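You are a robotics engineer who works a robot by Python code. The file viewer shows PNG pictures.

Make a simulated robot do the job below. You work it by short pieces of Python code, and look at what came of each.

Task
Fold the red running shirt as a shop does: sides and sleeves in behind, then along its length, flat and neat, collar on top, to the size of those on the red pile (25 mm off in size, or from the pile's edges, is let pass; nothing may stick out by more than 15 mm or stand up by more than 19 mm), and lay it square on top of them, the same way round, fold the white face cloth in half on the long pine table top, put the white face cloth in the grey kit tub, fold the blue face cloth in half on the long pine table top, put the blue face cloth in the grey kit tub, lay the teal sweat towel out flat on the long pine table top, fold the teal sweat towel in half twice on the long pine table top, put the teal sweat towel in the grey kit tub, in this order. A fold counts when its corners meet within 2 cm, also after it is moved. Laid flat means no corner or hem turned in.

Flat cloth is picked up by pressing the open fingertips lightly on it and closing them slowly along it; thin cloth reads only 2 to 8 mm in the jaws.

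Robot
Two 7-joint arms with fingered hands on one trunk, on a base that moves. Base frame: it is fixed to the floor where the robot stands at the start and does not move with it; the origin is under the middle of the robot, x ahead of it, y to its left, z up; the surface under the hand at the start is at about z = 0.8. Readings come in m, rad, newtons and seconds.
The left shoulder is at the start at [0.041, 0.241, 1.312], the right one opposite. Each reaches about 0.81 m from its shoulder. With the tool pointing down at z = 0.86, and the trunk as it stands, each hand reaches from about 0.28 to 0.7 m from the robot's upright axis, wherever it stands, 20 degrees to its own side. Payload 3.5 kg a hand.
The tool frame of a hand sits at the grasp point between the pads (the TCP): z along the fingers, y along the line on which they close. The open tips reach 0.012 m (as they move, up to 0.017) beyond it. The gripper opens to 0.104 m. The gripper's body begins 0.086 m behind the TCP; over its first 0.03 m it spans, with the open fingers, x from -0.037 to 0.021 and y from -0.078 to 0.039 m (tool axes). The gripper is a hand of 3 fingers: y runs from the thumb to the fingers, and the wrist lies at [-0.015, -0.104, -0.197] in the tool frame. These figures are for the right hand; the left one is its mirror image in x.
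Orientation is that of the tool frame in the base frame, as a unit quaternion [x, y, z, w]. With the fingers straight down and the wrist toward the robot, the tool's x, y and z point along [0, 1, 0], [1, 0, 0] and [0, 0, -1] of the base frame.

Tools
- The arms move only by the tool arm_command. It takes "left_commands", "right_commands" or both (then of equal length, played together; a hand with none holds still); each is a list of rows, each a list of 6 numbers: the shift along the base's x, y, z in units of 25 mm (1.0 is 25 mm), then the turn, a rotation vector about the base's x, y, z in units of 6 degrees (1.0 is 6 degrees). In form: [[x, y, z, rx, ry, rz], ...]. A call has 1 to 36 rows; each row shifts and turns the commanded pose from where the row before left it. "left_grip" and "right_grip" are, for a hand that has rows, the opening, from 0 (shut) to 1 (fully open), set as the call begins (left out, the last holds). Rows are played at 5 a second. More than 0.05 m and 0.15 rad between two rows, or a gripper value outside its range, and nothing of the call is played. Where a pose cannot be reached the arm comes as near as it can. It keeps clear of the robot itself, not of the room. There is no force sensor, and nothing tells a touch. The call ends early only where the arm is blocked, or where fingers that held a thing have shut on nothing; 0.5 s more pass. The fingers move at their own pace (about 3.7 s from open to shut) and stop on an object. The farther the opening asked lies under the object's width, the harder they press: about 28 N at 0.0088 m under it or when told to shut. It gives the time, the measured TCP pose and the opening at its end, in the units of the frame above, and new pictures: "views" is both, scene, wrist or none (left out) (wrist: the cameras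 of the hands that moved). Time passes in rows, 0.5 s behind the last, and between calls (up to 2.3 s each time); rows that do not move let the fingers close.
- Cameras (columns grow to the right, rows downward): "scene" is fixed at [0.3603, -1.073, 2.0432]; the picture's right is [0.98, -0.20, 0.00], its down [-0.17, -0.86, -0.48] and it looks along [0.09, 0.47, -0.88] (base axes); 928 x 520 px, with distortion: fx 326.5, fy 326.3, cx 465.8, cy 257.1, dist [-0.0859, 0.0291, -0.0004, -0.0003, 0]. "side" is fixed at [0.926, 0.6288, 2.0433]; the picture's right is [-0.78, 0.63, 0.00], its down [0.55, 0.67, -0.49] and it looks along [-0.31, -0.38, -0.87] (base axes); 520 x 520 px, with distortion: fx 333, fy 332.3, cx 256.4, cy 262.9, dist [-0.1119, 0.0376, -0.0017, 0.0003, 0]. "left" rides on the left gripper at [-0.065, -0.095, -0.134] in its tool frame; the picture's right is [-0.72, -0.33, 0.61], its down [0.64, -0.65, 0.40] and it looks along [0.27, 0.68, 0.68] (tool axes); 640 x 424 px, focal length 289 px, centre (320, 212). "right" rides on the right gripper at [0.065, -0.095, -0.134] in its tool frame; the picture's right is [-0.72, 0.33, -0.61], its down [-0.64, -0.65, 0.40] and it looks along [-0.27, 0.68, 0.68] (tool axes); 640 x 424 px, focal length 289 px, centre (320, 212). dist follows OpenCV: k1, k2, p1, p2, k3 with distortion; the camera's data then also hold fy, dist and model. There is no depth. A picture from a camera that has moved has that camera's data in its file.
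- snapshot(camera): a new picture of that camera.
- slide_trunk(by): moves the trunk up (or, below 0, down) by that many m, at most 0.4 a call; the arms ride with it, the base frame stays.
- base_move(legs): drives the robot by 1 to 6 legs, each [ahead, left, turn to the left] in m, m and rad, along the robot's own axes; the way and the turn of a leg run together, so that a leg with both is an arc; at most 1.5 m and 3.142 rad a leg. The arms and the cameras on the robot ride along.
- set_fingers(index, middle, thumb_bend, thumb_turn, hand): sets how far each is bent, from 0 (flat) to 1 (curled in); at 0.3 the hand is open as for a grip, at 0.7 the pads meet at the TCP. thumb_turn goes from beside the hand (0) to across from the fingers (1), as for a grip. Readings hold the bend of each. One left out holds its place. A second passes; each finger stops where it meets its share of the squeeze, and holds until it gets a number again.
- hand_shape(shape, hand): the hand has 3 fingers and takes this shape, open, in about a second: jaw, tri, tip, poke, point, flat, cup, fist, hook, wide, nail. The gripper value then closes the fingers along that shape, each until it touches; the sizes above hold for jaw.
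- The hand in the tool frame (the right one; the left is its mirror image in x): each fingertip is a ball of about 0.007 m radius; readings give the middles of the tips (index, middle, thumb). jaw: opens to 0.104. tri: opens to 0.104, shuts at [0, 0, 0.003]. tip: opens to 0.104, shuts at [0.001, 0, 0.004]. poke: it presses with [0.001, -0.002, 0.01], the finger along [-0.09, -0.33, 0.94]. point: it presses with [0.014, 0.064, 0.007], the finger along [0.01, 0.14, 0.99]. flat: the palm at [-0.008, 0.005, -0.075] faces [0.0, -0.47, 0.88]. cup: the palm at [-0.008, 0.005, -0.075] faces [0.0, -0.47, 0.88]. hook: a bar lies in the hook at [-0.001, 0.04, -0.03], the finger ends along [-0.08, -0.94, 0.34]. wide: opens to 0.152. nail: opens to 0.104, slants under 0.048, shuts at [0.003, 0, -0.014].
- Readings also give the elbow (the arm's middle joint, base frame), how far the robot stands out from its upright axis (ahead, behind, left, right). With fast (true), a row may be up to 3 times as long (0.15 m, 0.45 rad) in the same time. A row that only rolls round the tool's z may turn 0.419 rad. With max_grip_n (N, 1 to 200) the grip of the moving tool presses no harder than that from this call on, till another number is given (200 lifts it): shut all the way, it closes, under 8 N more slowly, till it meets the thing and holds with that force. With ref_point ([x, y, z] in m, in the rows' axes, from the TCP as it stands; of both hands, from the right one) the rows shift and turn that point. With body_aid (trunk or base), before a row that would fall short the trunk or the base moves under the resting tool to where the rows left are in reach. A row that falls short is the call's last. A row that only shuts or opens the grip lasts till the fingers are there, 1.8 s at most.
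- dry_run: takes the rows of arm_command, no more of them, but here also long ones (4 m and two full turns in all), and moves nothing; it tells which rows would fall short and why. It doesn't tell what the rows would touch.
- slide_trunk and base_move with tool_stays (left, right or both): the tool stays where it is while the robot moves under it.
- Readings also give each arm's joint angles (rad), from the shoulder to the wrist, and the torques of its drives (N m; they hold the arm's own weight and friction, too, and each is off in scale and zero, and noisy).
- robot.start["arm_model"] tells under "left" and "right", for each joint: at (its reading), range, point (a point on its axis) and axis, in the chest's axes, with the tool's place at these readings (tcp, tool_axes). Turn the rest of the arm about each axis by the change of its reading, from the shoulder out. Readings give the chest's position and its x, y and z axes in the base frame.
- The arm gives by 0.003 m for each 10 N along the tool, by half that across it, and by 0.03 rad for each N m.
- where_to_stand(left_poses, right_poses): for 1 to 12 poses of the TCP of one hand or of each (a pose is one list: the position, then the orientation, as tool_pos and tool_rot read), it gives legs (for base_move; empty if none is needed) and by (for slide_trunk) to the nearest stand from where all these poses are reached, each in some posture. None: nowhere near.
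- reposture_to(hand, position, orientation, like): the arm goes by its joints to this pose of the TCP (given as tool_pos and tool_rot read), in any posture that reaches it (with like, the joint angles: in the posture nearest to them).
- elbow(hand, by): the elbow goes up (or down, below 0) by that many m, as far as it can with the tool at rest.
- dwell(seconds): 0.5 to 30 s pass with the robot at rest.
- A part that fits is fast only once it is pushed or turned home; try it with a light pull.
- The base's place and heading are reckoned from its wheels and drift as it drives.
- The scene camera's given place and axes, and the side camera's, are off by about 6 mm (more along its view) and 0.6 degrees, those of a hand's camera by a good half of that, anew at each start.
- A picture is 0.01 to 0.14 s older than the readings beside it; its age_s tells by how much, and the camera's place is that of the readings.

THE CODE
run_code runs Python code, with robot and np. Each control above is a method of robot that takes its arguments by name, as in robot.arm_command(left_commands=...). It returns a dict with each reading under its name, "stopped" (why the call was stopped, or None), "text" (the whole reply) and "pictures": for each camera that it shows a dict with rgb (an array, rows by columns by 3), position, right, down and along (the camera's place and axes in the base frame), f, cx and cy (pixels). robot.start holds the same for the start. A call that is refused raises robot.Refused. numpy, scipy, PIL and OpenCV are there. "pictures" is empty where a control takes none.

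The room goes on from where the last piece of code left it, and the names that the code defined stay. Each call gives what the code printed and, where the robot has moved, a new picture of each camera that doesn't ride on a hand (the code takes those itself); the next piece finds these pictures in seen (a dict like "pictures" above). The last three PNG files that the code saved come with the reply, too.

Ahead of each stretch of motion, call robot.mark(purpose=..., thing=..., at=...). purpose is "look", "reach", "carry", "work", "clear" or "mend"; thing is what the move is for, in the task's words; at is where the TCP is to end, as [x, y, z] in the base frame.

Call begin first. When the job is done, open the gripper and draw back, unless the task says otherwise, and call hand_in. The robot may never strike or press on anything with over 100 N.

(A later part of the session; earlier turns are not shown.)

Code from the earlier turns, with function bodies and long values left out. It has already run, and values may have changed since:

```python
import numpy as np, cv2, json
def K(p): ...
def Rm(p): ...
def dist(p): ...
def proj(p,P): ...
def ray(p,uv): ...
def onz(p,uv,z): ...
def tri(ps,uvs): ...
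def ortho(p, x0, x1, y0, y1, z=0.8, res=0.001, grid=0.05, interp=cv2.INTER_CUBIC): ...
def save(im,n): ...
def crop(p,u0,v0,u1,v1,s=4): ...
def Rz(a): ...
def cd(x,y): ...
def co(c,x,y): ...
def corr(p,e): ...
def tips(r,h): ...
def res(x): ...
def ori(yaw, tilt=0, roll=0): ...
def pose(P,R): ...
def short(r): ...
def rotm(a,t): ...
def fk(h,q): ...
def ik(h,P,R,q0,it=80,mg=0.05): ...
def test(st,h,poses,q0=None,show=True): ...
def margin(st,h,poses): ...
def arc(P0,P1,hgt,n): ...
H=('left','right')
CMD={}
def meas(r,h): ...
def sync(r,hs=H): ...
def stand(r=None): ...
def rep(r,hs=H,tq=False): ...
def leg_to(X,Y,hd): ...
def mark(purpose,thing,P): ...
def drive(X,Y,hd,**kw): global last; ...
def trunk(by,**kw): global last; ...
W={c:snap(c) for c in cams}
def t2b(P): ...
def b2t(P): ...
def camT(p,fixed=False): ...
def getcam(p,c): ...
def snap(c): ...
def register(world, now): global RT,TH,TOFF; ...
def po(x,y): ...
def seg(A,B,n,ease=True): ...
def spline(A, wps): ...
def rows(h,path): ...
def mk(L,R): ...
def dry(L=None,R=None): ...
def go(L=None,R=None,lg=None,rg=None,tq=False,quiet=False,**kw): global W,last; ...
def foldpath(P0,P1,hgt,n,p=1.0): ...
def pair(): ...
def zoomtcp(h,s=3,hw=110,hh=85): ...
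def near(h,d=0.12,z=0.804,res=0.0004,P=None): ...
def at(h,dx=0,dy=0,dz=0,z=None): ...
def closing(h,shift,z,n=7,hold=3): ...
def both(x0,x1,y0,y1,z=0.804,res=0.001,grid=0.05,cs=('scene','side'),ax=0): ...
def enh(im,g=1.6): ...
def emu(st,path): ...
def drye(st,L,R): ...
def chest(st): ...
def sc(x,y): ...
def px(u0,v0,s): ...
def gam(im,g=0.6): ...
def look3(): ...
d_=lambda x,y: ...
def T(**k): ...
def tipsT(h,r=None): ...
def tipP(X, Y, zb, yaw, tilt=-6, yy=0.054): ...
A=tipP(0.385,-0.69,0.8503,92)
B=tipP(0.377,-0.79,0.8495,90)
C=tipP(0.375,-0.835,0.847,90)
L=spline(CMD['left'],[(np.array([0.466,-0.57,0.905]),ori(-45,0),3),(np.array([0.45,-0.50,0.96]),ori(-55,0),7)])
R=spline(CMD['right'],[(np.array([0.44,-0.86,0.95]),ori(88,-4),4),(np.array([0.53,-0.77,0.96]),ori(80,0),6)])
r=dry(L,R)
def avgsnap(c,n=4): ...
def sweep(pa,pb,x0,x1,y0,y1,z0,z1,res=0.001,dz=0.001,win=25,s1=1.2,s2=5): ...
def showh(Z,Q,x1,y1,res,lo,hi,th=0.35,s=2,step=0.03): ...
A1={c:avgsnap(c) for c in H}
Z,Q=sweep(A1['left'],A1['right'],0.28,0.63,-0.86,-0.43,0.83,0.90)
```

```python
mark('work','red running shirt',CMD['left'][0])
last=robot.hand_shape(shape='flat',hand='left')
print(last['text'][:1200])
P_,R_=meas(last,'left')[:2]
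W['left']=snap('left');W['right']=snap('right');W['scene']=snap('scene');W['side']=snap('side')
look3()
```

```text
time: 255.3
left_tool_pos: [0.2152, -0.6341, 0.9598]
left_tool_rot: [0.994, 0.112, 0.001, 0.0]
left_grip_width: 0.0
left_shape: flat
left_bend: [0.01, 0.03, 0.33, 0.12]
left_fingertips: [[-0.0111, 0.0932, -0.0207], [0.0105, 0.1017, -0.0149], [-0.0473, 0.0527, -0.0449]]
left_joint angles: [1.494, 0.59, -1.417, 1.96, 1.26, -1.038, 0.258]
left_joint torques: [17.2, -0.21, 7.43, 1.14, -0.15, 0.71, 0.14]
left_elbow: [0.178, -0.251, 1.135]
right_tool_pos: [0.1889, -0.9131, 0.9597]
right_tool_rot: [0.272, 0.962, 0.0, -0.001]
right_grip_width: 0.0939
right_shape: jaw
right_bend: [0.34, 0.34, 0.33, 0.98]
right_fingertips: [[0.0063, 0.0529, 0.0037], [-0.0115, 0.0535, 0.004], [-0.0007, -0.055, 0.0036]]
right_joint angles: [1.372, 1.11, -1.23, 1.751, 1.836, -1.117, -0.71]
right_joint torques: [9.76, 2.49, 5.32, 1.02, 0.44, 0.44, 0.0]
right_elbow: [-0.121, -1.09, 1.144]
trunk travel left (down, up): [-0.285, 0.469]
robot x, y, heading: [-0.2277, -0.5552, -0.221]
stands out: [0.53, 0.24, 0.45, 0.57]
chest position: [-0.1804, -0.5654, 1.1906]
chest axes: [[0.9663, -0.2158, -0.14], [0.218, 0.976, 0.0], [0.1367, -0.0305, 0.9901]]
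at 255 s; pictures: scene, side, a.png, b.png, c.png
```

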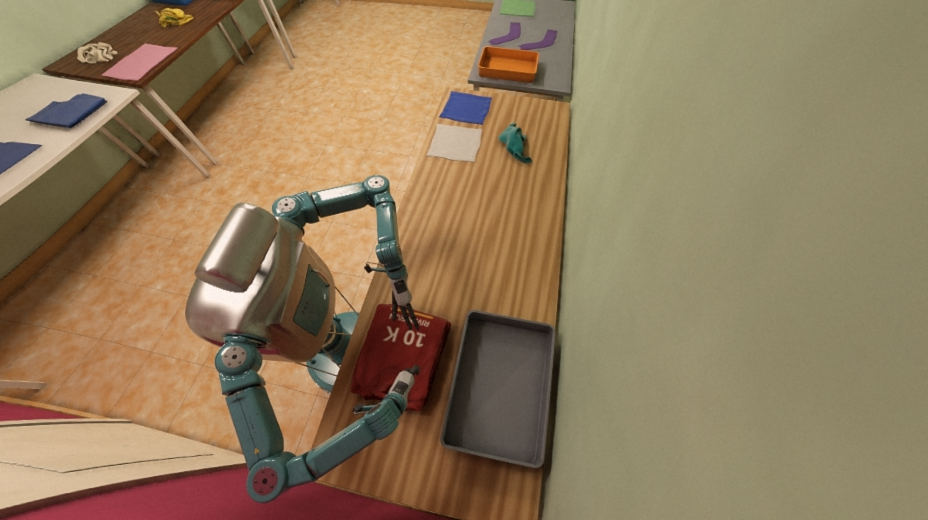

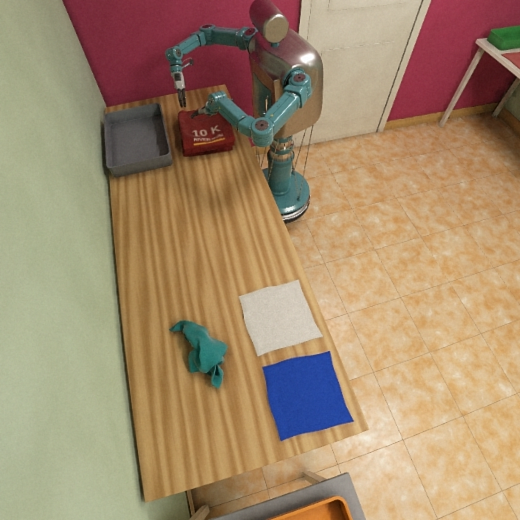

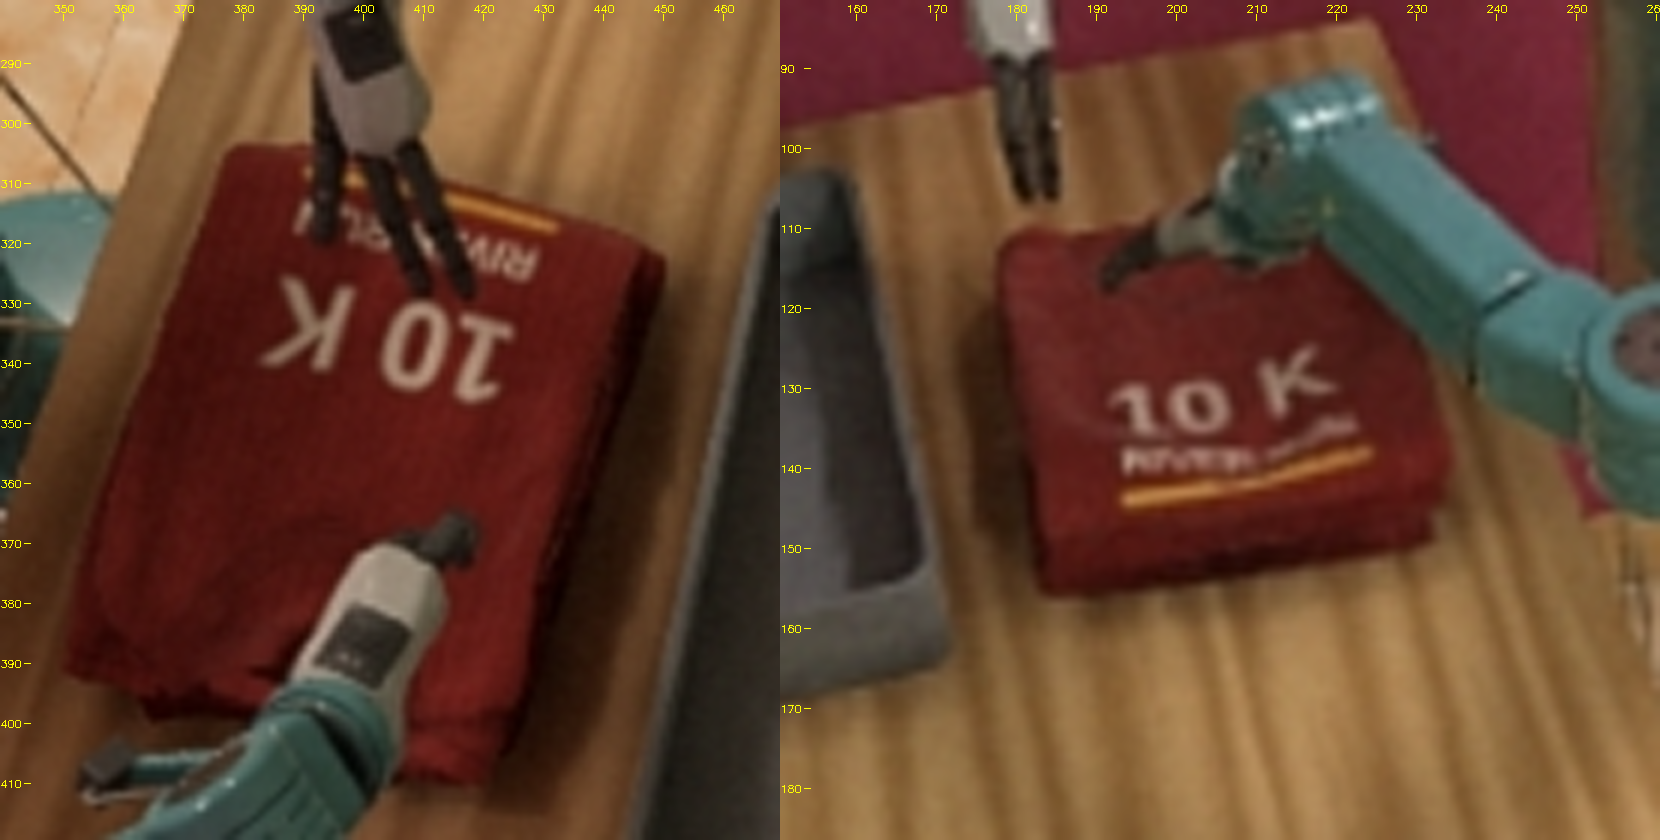

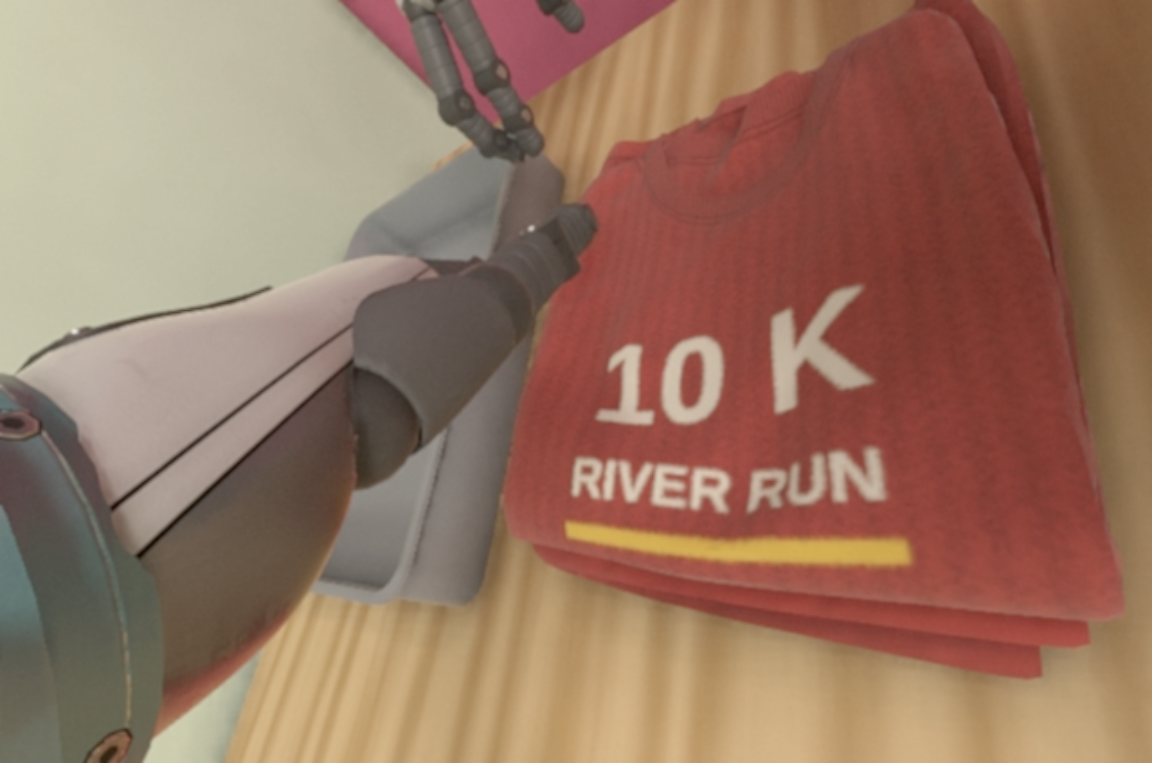

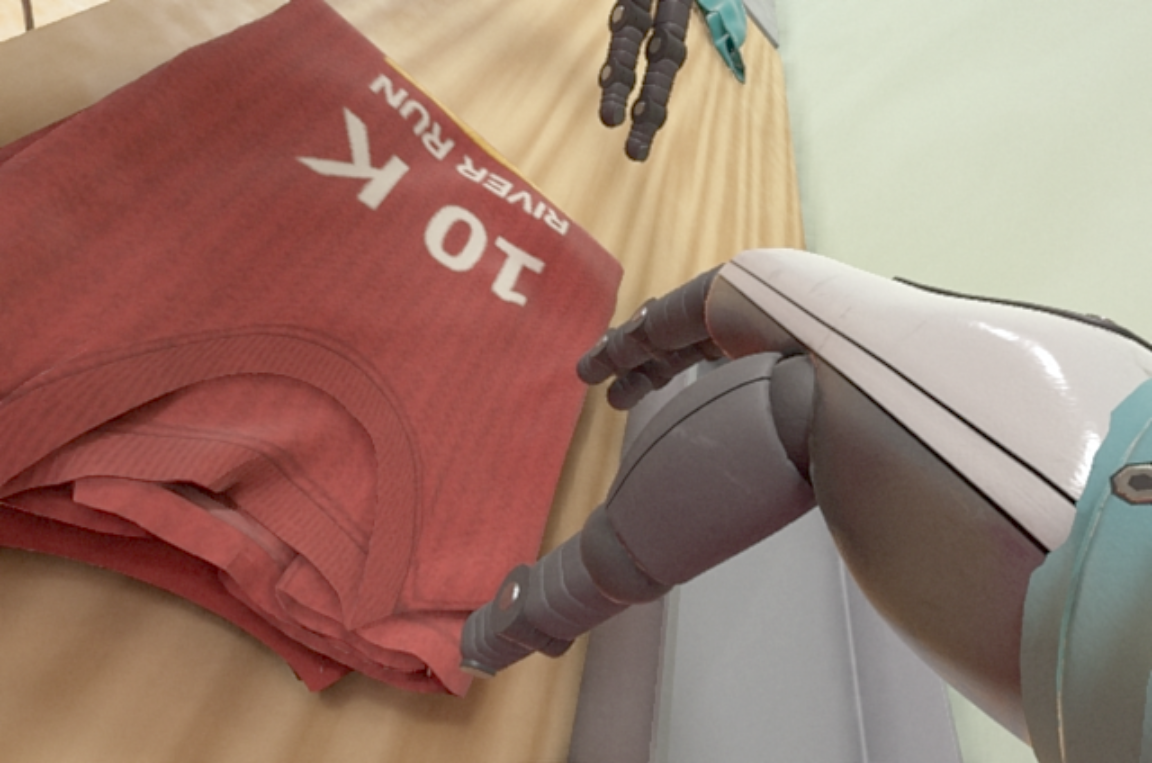

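```python
def flatP(X,Y,zb,yaw,tilt=26):
    R_=ori(yaw,tilt);return (np.array([X,Y,zb+0.007])-R_@np.array([0,0.0975,-0.018]),R_)
F1=flatP(0.588,-0.543,0.849,-30,26)
for nm,v in dict(index=[-0.0111,0.0932,-0.0207],middle=[0.0105,0.1017,-0.0149],thumb=[-0.0473,0.0527,-0.0449],palm=[0.008,0.005,-0.075],cam=[-0.065,-0.095,-0.134],wrist=[0.015,-0.104,-0.197],heel=[0,-0.052,-0.10]).items(): print(nm,np.round(F1[0]+F1[1]@np.array(v),3))
L=spline(CMD['left'],[(F1[0]+[0,0,0.055],F1[1],8),(F1[0],F1[1],5)])
A=tipP(0.568,-0.625,0.8512,80);B=tipP(0.560,-0.77,0.8505,82);C=tipP(0.552,-0.84,0.847,84)
R=spline(CMD['right'],[(A[0]+[0,-0.01,0.05],A[1],8),(A[0],A[1],5)])
R2=spline(A,[(B[0],B[1],10),(C[0],C[1],5),(C[0]+[-0.015,0.0,0.07],C[1],4)])
r=dry(L+[L[-1]]*len(R2),R+R2)
```

```text
index [ 0.578 -0.55   0.857]
middle [ 0.598 -0.536  0.855]
thumb [ 0.519 -0.558  0.861]
palm [ 0.498 -0.482  0.867]
cam [ 0.362 -0.487  0.876]
wrist [ 0.371 -0.4    0.929]
heel [ 0.441 -0.458  0.864]
every row is in reach
left fingertips at the last pose, as now bent (base frame): [[0.315, -0.728, 0.857], [0.339, -0.723, 0.856], [0.257, -0.713, 0.861]]
right fingertips at the last pose, as now bent (base frame): [[0.161, -0.978, 0.923], [0.176, -0.985, 0.923], [0.116, -1.075, 0.936]]
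at 255 s; pictures: scene, side
```

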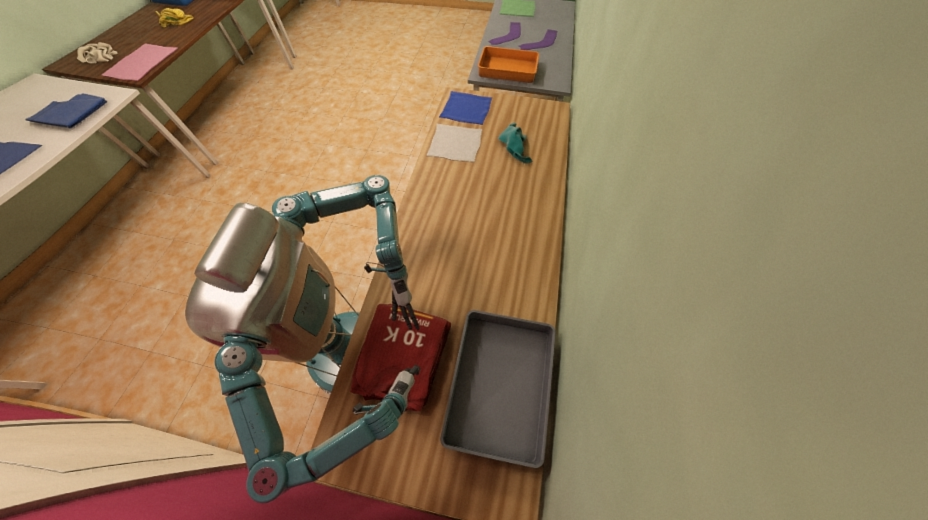

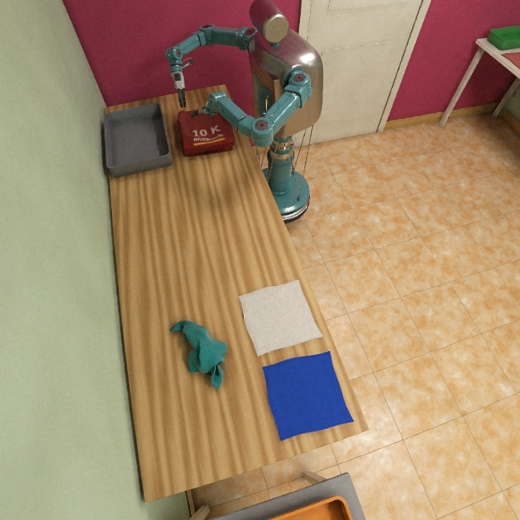

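```python
F1=flatP(0.586,-0.548,0.848,-43,26)
L=spline(CMD['left'],[(F1[0]+[0,0,0.055],F1[1],8),(F1[0],F1[1],5)])
r=dry(L+[L[-1]]*len(R2),R+R2)
if 'fall short' not in r['text']:
    mark('work','red running shirt',L[-1][0])
    go(L,R,views='both',tq=True);W['side']=snap('side')
    look3()
```

```text
every row is in reach
left fingertips at the last pose, as now bent (base frame): [[0.311, -0.729, 0.856], [0.336, -0.729, 0.854], [0.258, -0.702, 0.859]]
right fingertips at the last pose, as now bent (base frame): [[0.161, -0.978, 0.923], [0.176, -0.985, 0.923], [0.116, -1.075, 0.936]]
t 258.4 stopped None stand [ 9.000e-03 -5.940e-01  9.381e+00 -1.220e-01]
  left [ 0.5271 -0.4945  0.7965] d(mm) [-0.6 -0.9  0.4] drot [-0.1 -0.2 -0.2] w 0.0 tipz [0.8521 0.8542 0.8569] q [ 0.94  0.57 -1.36  1.57  0.63 -0.26  0.33]
    tq [14.28, 0.32, 5.37, 2.9, -0.06, 0.73, 0.09] tips [[-0.0118, 0.0951, -0.023], [0.0112, 0.1062, -0.0199], [-0.0401, 0.0571, -0.0471]] bend [0.0, 0.0, 0.7, 0.0]
  right [ 0.5561 -0.6766  0.8673] d(mm) [-0.7  0.5 -0. ] drot [ 0.2 -0.3  0.1] w 0.0936 tipz [0.8513 0.851  0.8623] q [ 1.33  0.76 -1.37  1.53  1.57 -1.01 -0.56]
    tq [10.99, 1.81, 4.88, 1.21, 0.34, 0.44, -0.02] tips [[0.0063, 0.0529, 0.0037], [-0.0115, 0.0535, 0.004], [-0.0007, -0.055, 0.0036]] bend [0.34, 0.34, 0.33, 0.98]
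at 260 s; pictures: scene, side, a.png, b.png, c.png
```

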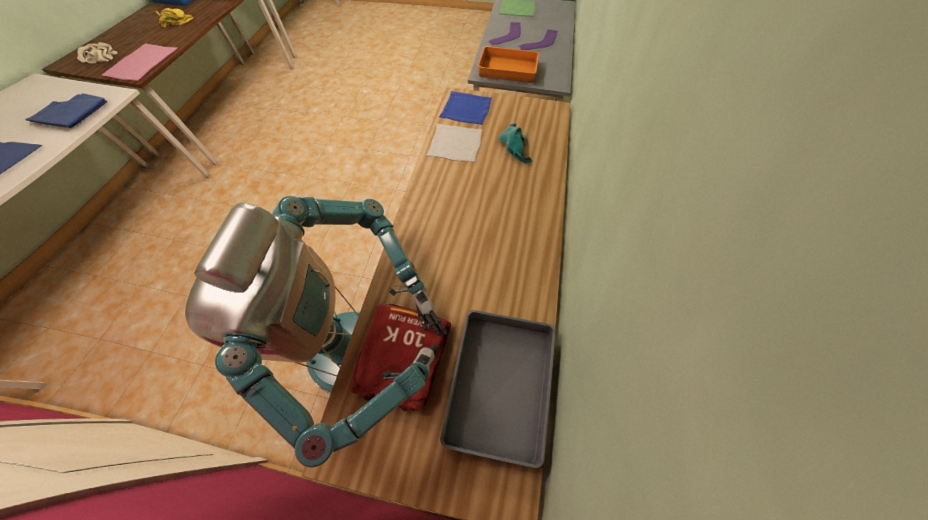

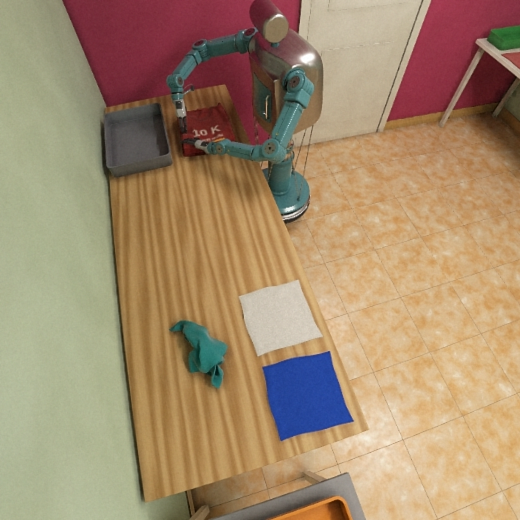

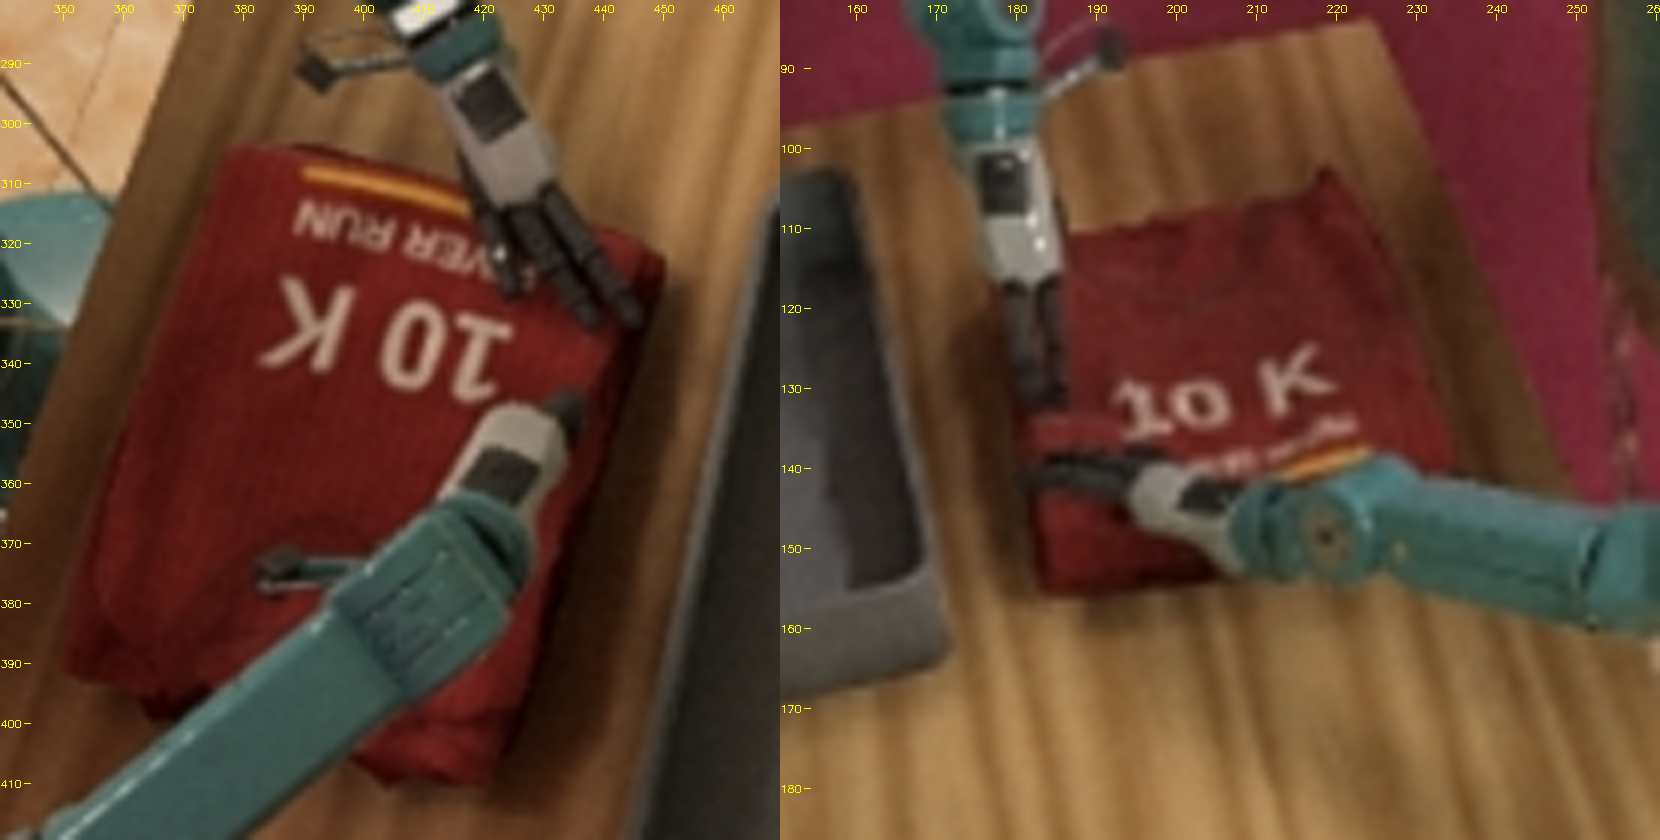

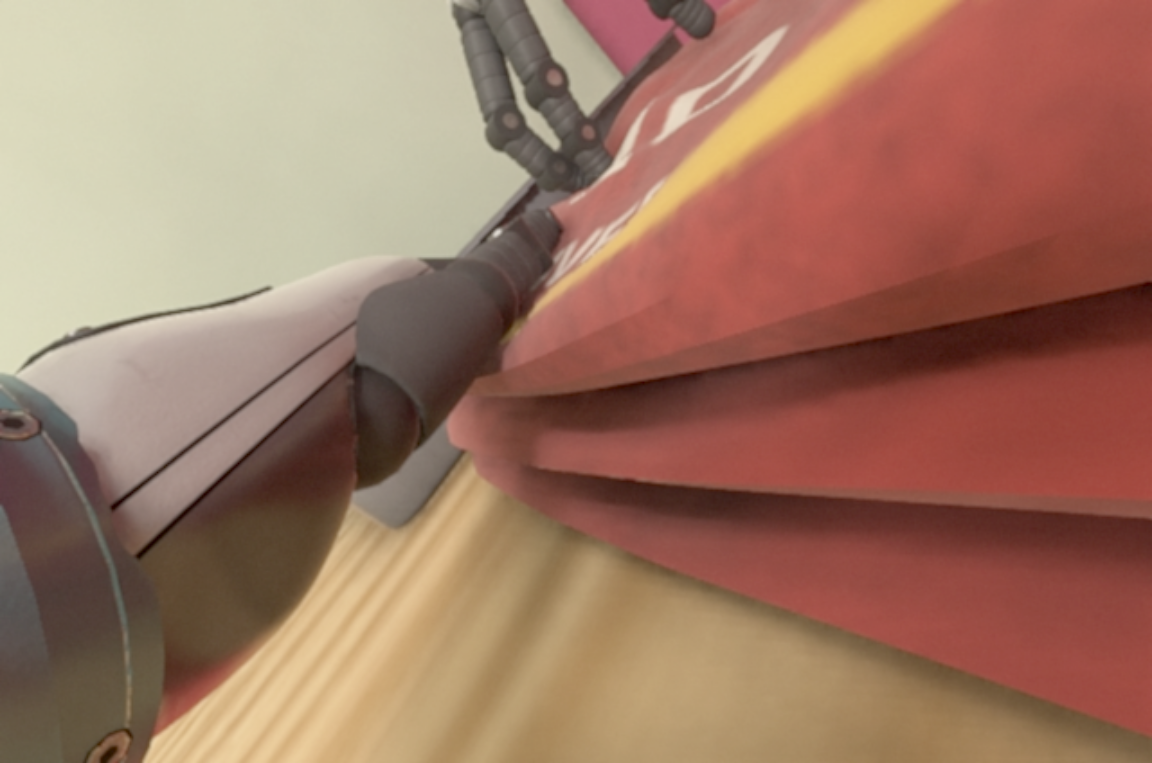

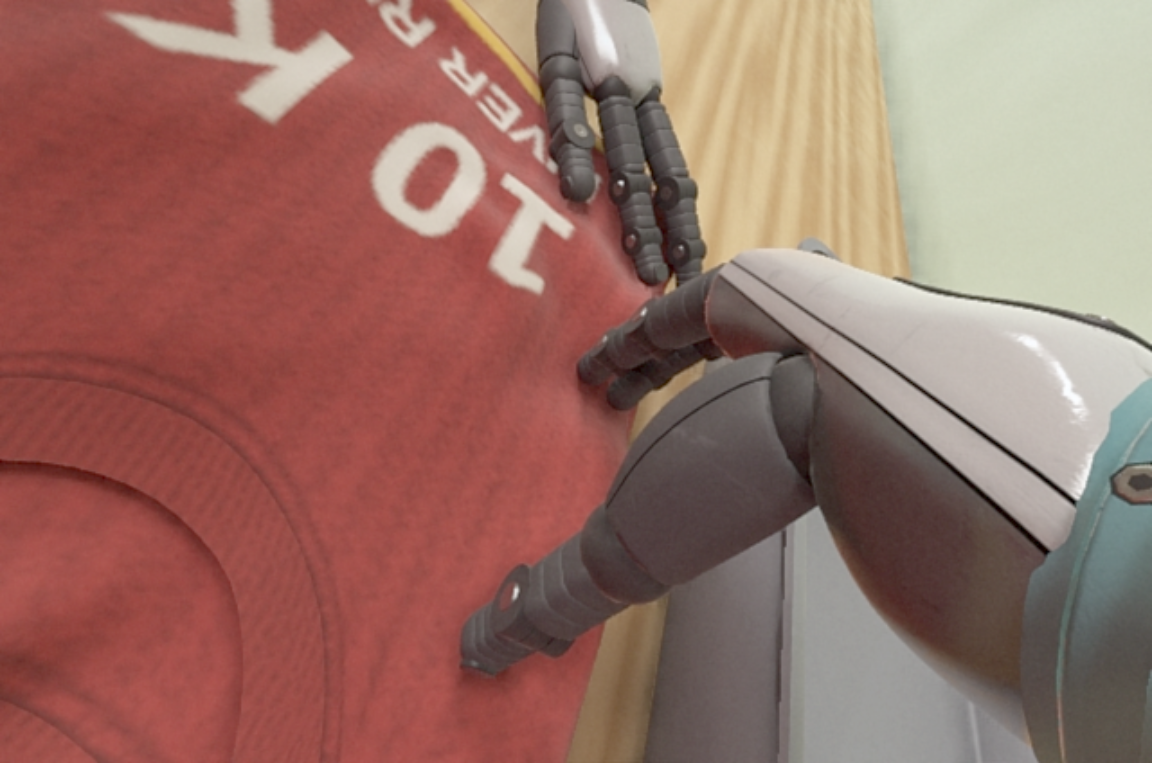

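```python
L=seg(CMD['left'],at('left',dz=-0.0055),2)
go(L,None,tq=True)
mark('work','red running shirt',R2[-1][0])
go(None,R2,views='both');W['side']=snap('side');W['left']=snap('left')
look3()
```

```text
t 260.5 stopped None stand [ 9.000e-03 -5.940e-01  9.381e+00 -1.220e-01]
  left [ 0.5269 -0.4947  0.7917] d(mm) [-0.8 -1.1  1.1] drot [-0.1 -0.2 -0.2] w 0.0 tipz [0.8497 0.8494 0.8521] q [ 0.94  0.56 -1.36  1.55  0.63 -0.25  0.32]
    tq [13.69, 0.67, 4.69, 2.82, -0.06, 0.38, 0.1] tips [[-0.012, 0.0976, -0.0245], [0.0112, 0.1062, -0.0199], [-0.0401, 0.0571, -0.0471]] bend [0.0, 0.0, 0.7, 0.0]
t 264.8 stopped None stand [ 9.000e-03 -5.940e-01  9.381e+00 -1.230e-01]
  right [ 0.5286 -0.8927  0.9326] d(mm) [-0.8  0.1 -0.5] drot [ 0.  -0.2  0. ] w 0.0941 tipz [0.9158 0.9164 0.9277] q [ 1.32  1.26 -1.23  1.58  1.92 -1.26 -1.08]
at 265 s; pictures: scene, side, a.png, b.png, c.png
```

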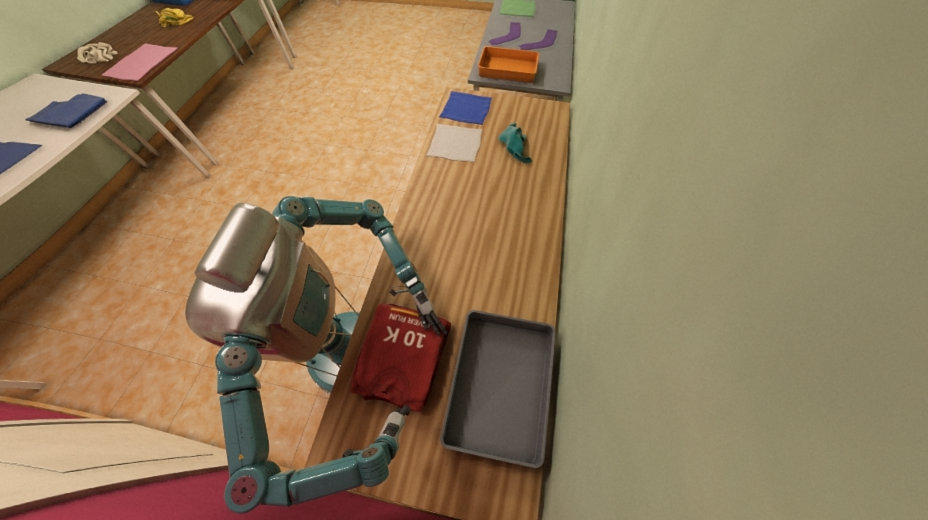

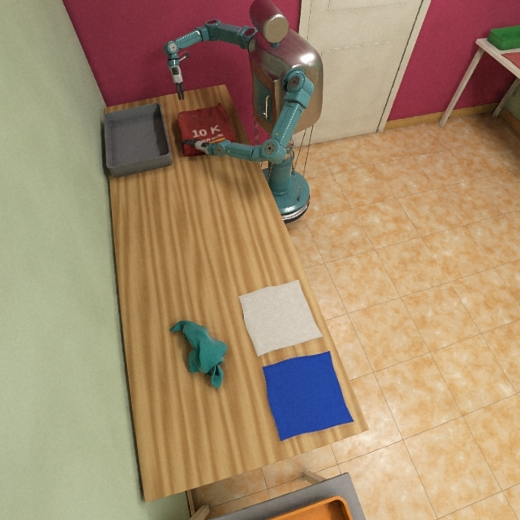

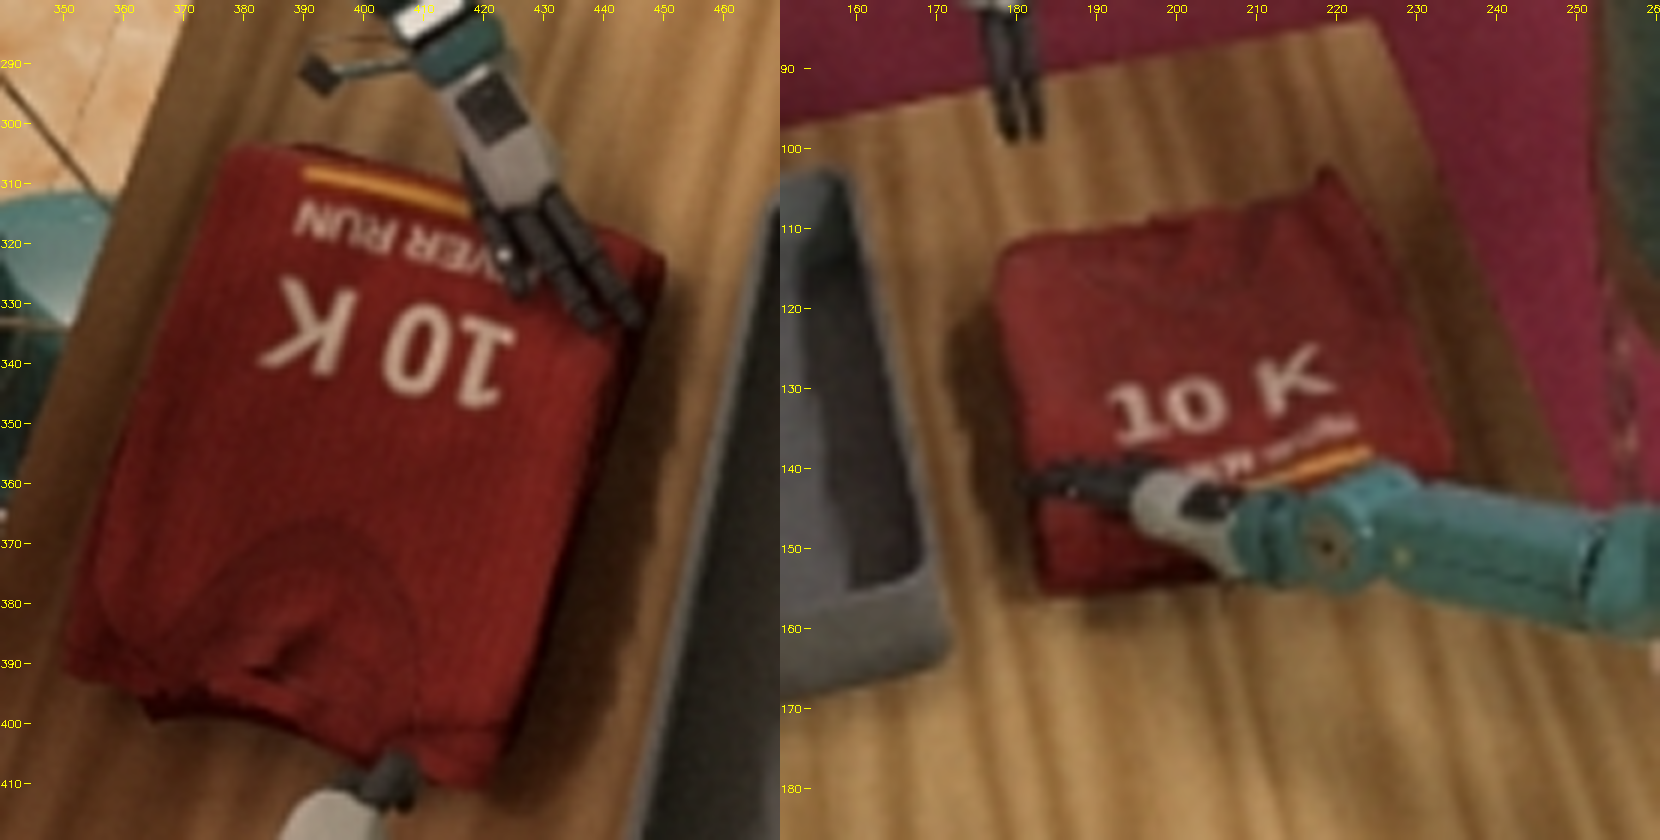

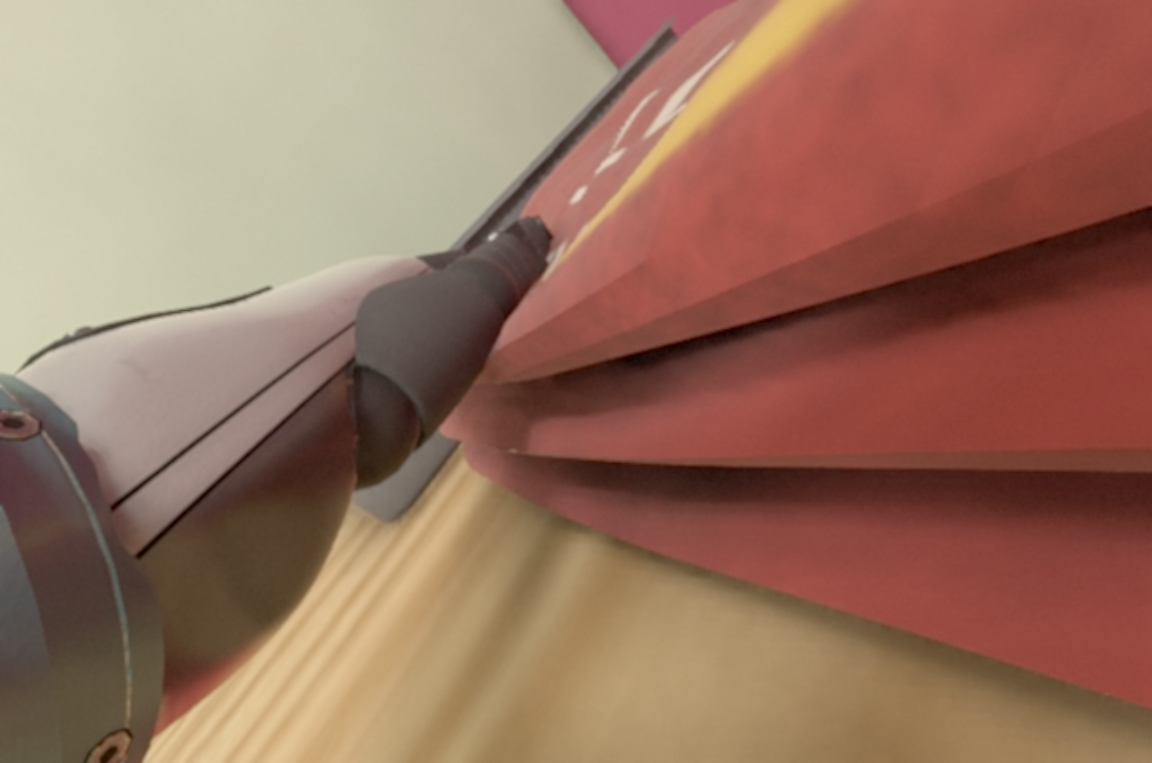

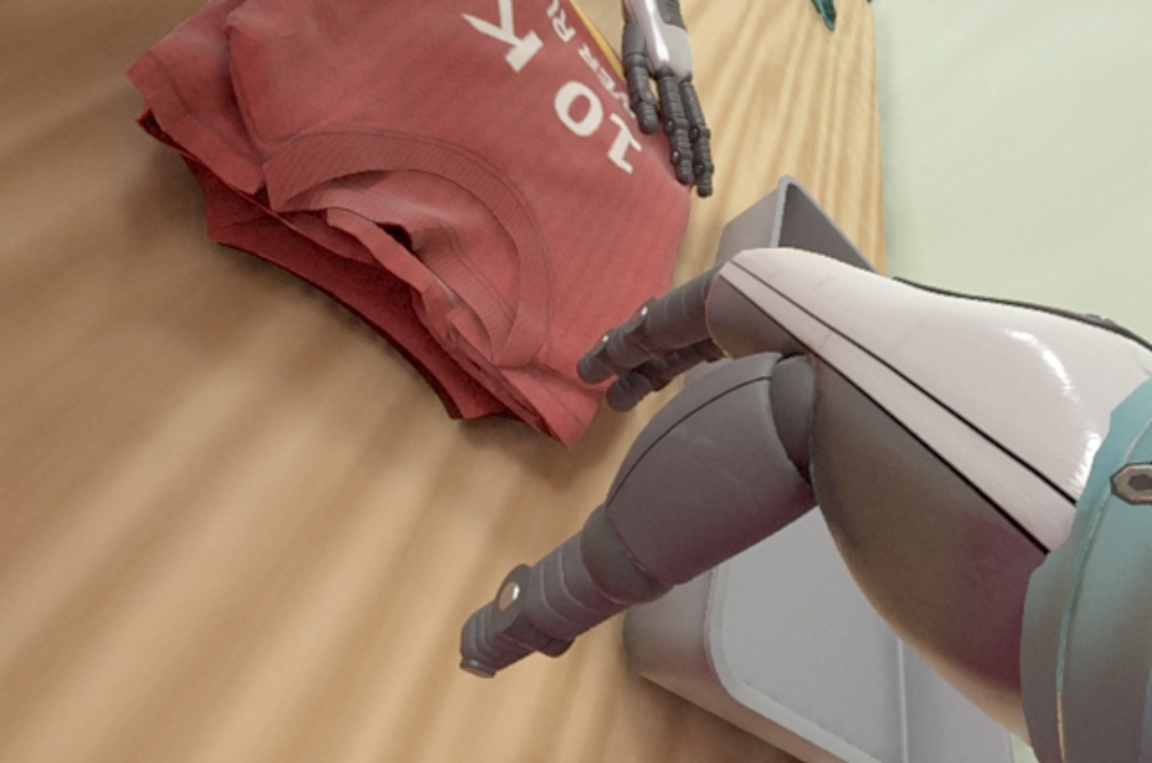

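```python
def flatP(X,Y,zb,yaw,tilt=26):
    R_=ori(yaw,tilt);return (np.array([X,Y,zb+0.007])-R_@np.array([0,0.102,-0.0222]),R_)
F2=flatP(0.488,-0.556,0.8485,-58,27);F3=flatP(0.385,-0.572,0.8475,-74,27)
up=np.array([0,0,0.042])
L=spline(CMD['left'],[(CMD['left'][0]+up,CMD['left'][1],3),(F2[0]+up,F2[1],4),(F2[0],F2[1],4)])
L+=[L[-1]]
L+=spline(F2,[(F2[0]+up,F2[1],3),(F3[0]+up,F3[1],4),(F3[0],F3[1],4)])
A=tipP(0.343,-0.655,0.851,98);B=tipP(0.340,-0.77,0.8495,96);C=tipP(0.338,-0.84,0.8455,94)
R=spline(CMD['right'],[(np.array([0.43,-0.83,0.945]),ori(90,-6),8),(A[0]+[0,-0.01,0.055],A[1],10),(A[0],A[1],5)])
R2=spline(A,[(B[0],B[1],9),(C[0],C[1],6),(C[0]+[0.03,0.0,0.07],C[1],4)])
print(len(L),len(R))
r=dry(L,R)
print(min(margin(stand(),'right',[p]) for p in R+R2))
r2=dry(seg(CMD['left'],(F3[0]+up,F3[1]),6)+[F3]*(len(R2)+1),seg(CMD['right'],(A[0]+[0,0,0.05],A[1]),6)+[A]+R2)
```

```text
23 23
every row is in reach
left fingertips at the last pose, as now bent (base frame): [[0.117, -0.669, 0.855], [0.138, -0.682, 0.854], [0.098, -0.622, 0.857]]
right fingertips at the last pose, as now bent (base frame): [[0.05, -0.734, 0.857], [0.066, -0.74, 0.857], [0.03, -0.841, 0.87]]
0.01326868022385419
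every row is in reach
left fingertips at the last pose, as now bent (base frame): [[0.117, -0.669, 0.855], [0.138, -0.682, 0.855], [0.098, -0.622, 0.857]]
right fingertips at the last pose, as now bent (base frame): [[0.004, -0.915, 0.922], [0.02, -0.921, 0.922], [-0.023, -1.02, 0.934]]
at 265 s; pictures: scene, side
```

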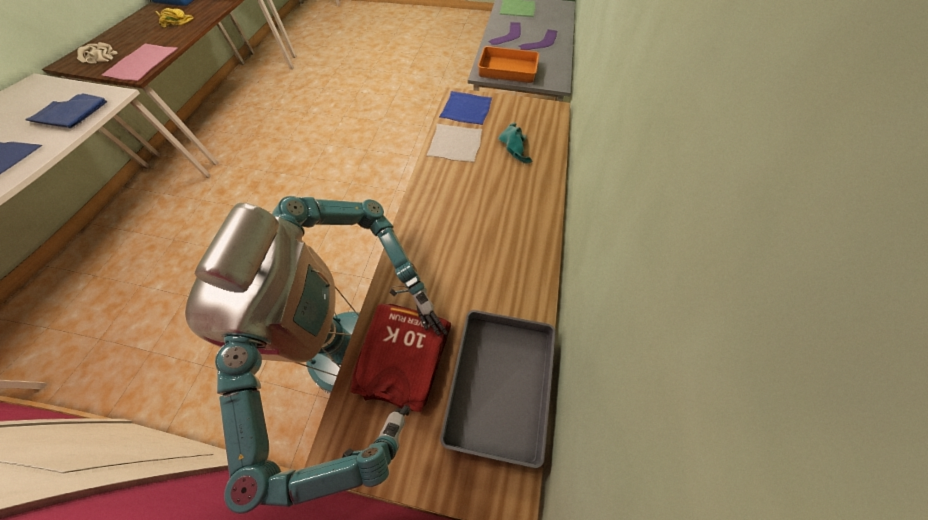

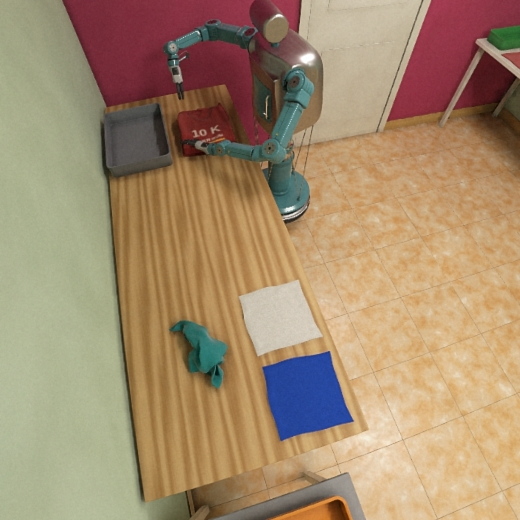

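```python
mark('work','red running shirt',L[-1][0])
go(L,R,tq=True)
mark('work','red running shirt',R2[-1][0])
go(None,R2,views='both');W['side']=snap('side');W['left']=snap('left')
look3()
```

```text
t 269.9 stopped None stand [ 9.000e-03 -5.940e-01  9.381e+00 -1.210e-01]
  left [ 0.3623 -0.4953  0.79  ] d(mm) [-0.4 -1.   1.6] drot [-0.4  0.1 -0. ] w 0.0 tipz [0.8496 0.8494 0.8516] q [ 1.45  0.7  -2.23  1.83  0.84  0.26  0.18]
    tq [12.47, 0.13, 4.21, 1.21, -0.09, 0.3, 0.04] tips [[-0.012, 0.0976, -0.0245], [0.0112, 0.1062, -0.0199], [-0.0416, 0.0571, -0.0476]] bend [0.0, 0.0, 0.7, 0.0]
  right [ 0.3481 -0.7073  0.8672] d(mm) [-0.4  0.7  0.1] drot [-0.1  0.   0. ] w 0.0939 tipz [0.8503 0.8508 0.8625] q [ 1.13  1.12 -1.39  2.32  1.37 -0.99 -0.42]
    tq [6.32, 3.26, 3.68, 2.59, 0.18, 0.53, 0.02] tips [[0.0059, 0.0546, 0.0041], [-0.0118, 0.0526, 0.0038], [-0.0007, -0.055, 0.0036]] bend [0.34, 0.34, 0.33, 0.98]
t 274.6 stopped None stand [ 9.000e-03 -5.940e-01  9.381e+00 -1.220e-01]
  right [ 0.3697 -0.8933  0.9313] d(mm) [-0.1  0.  -0.3] drot [ 0.1 -0.1  0.3] w 0.0957 tipz [0.9132 0.9151 0.9264] q [ 1.2   1.7  -1.29  2.18  2.   -1.09 -1.17]
at 275 s; pictures: scene, side, a.png, b.png, c.png
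```

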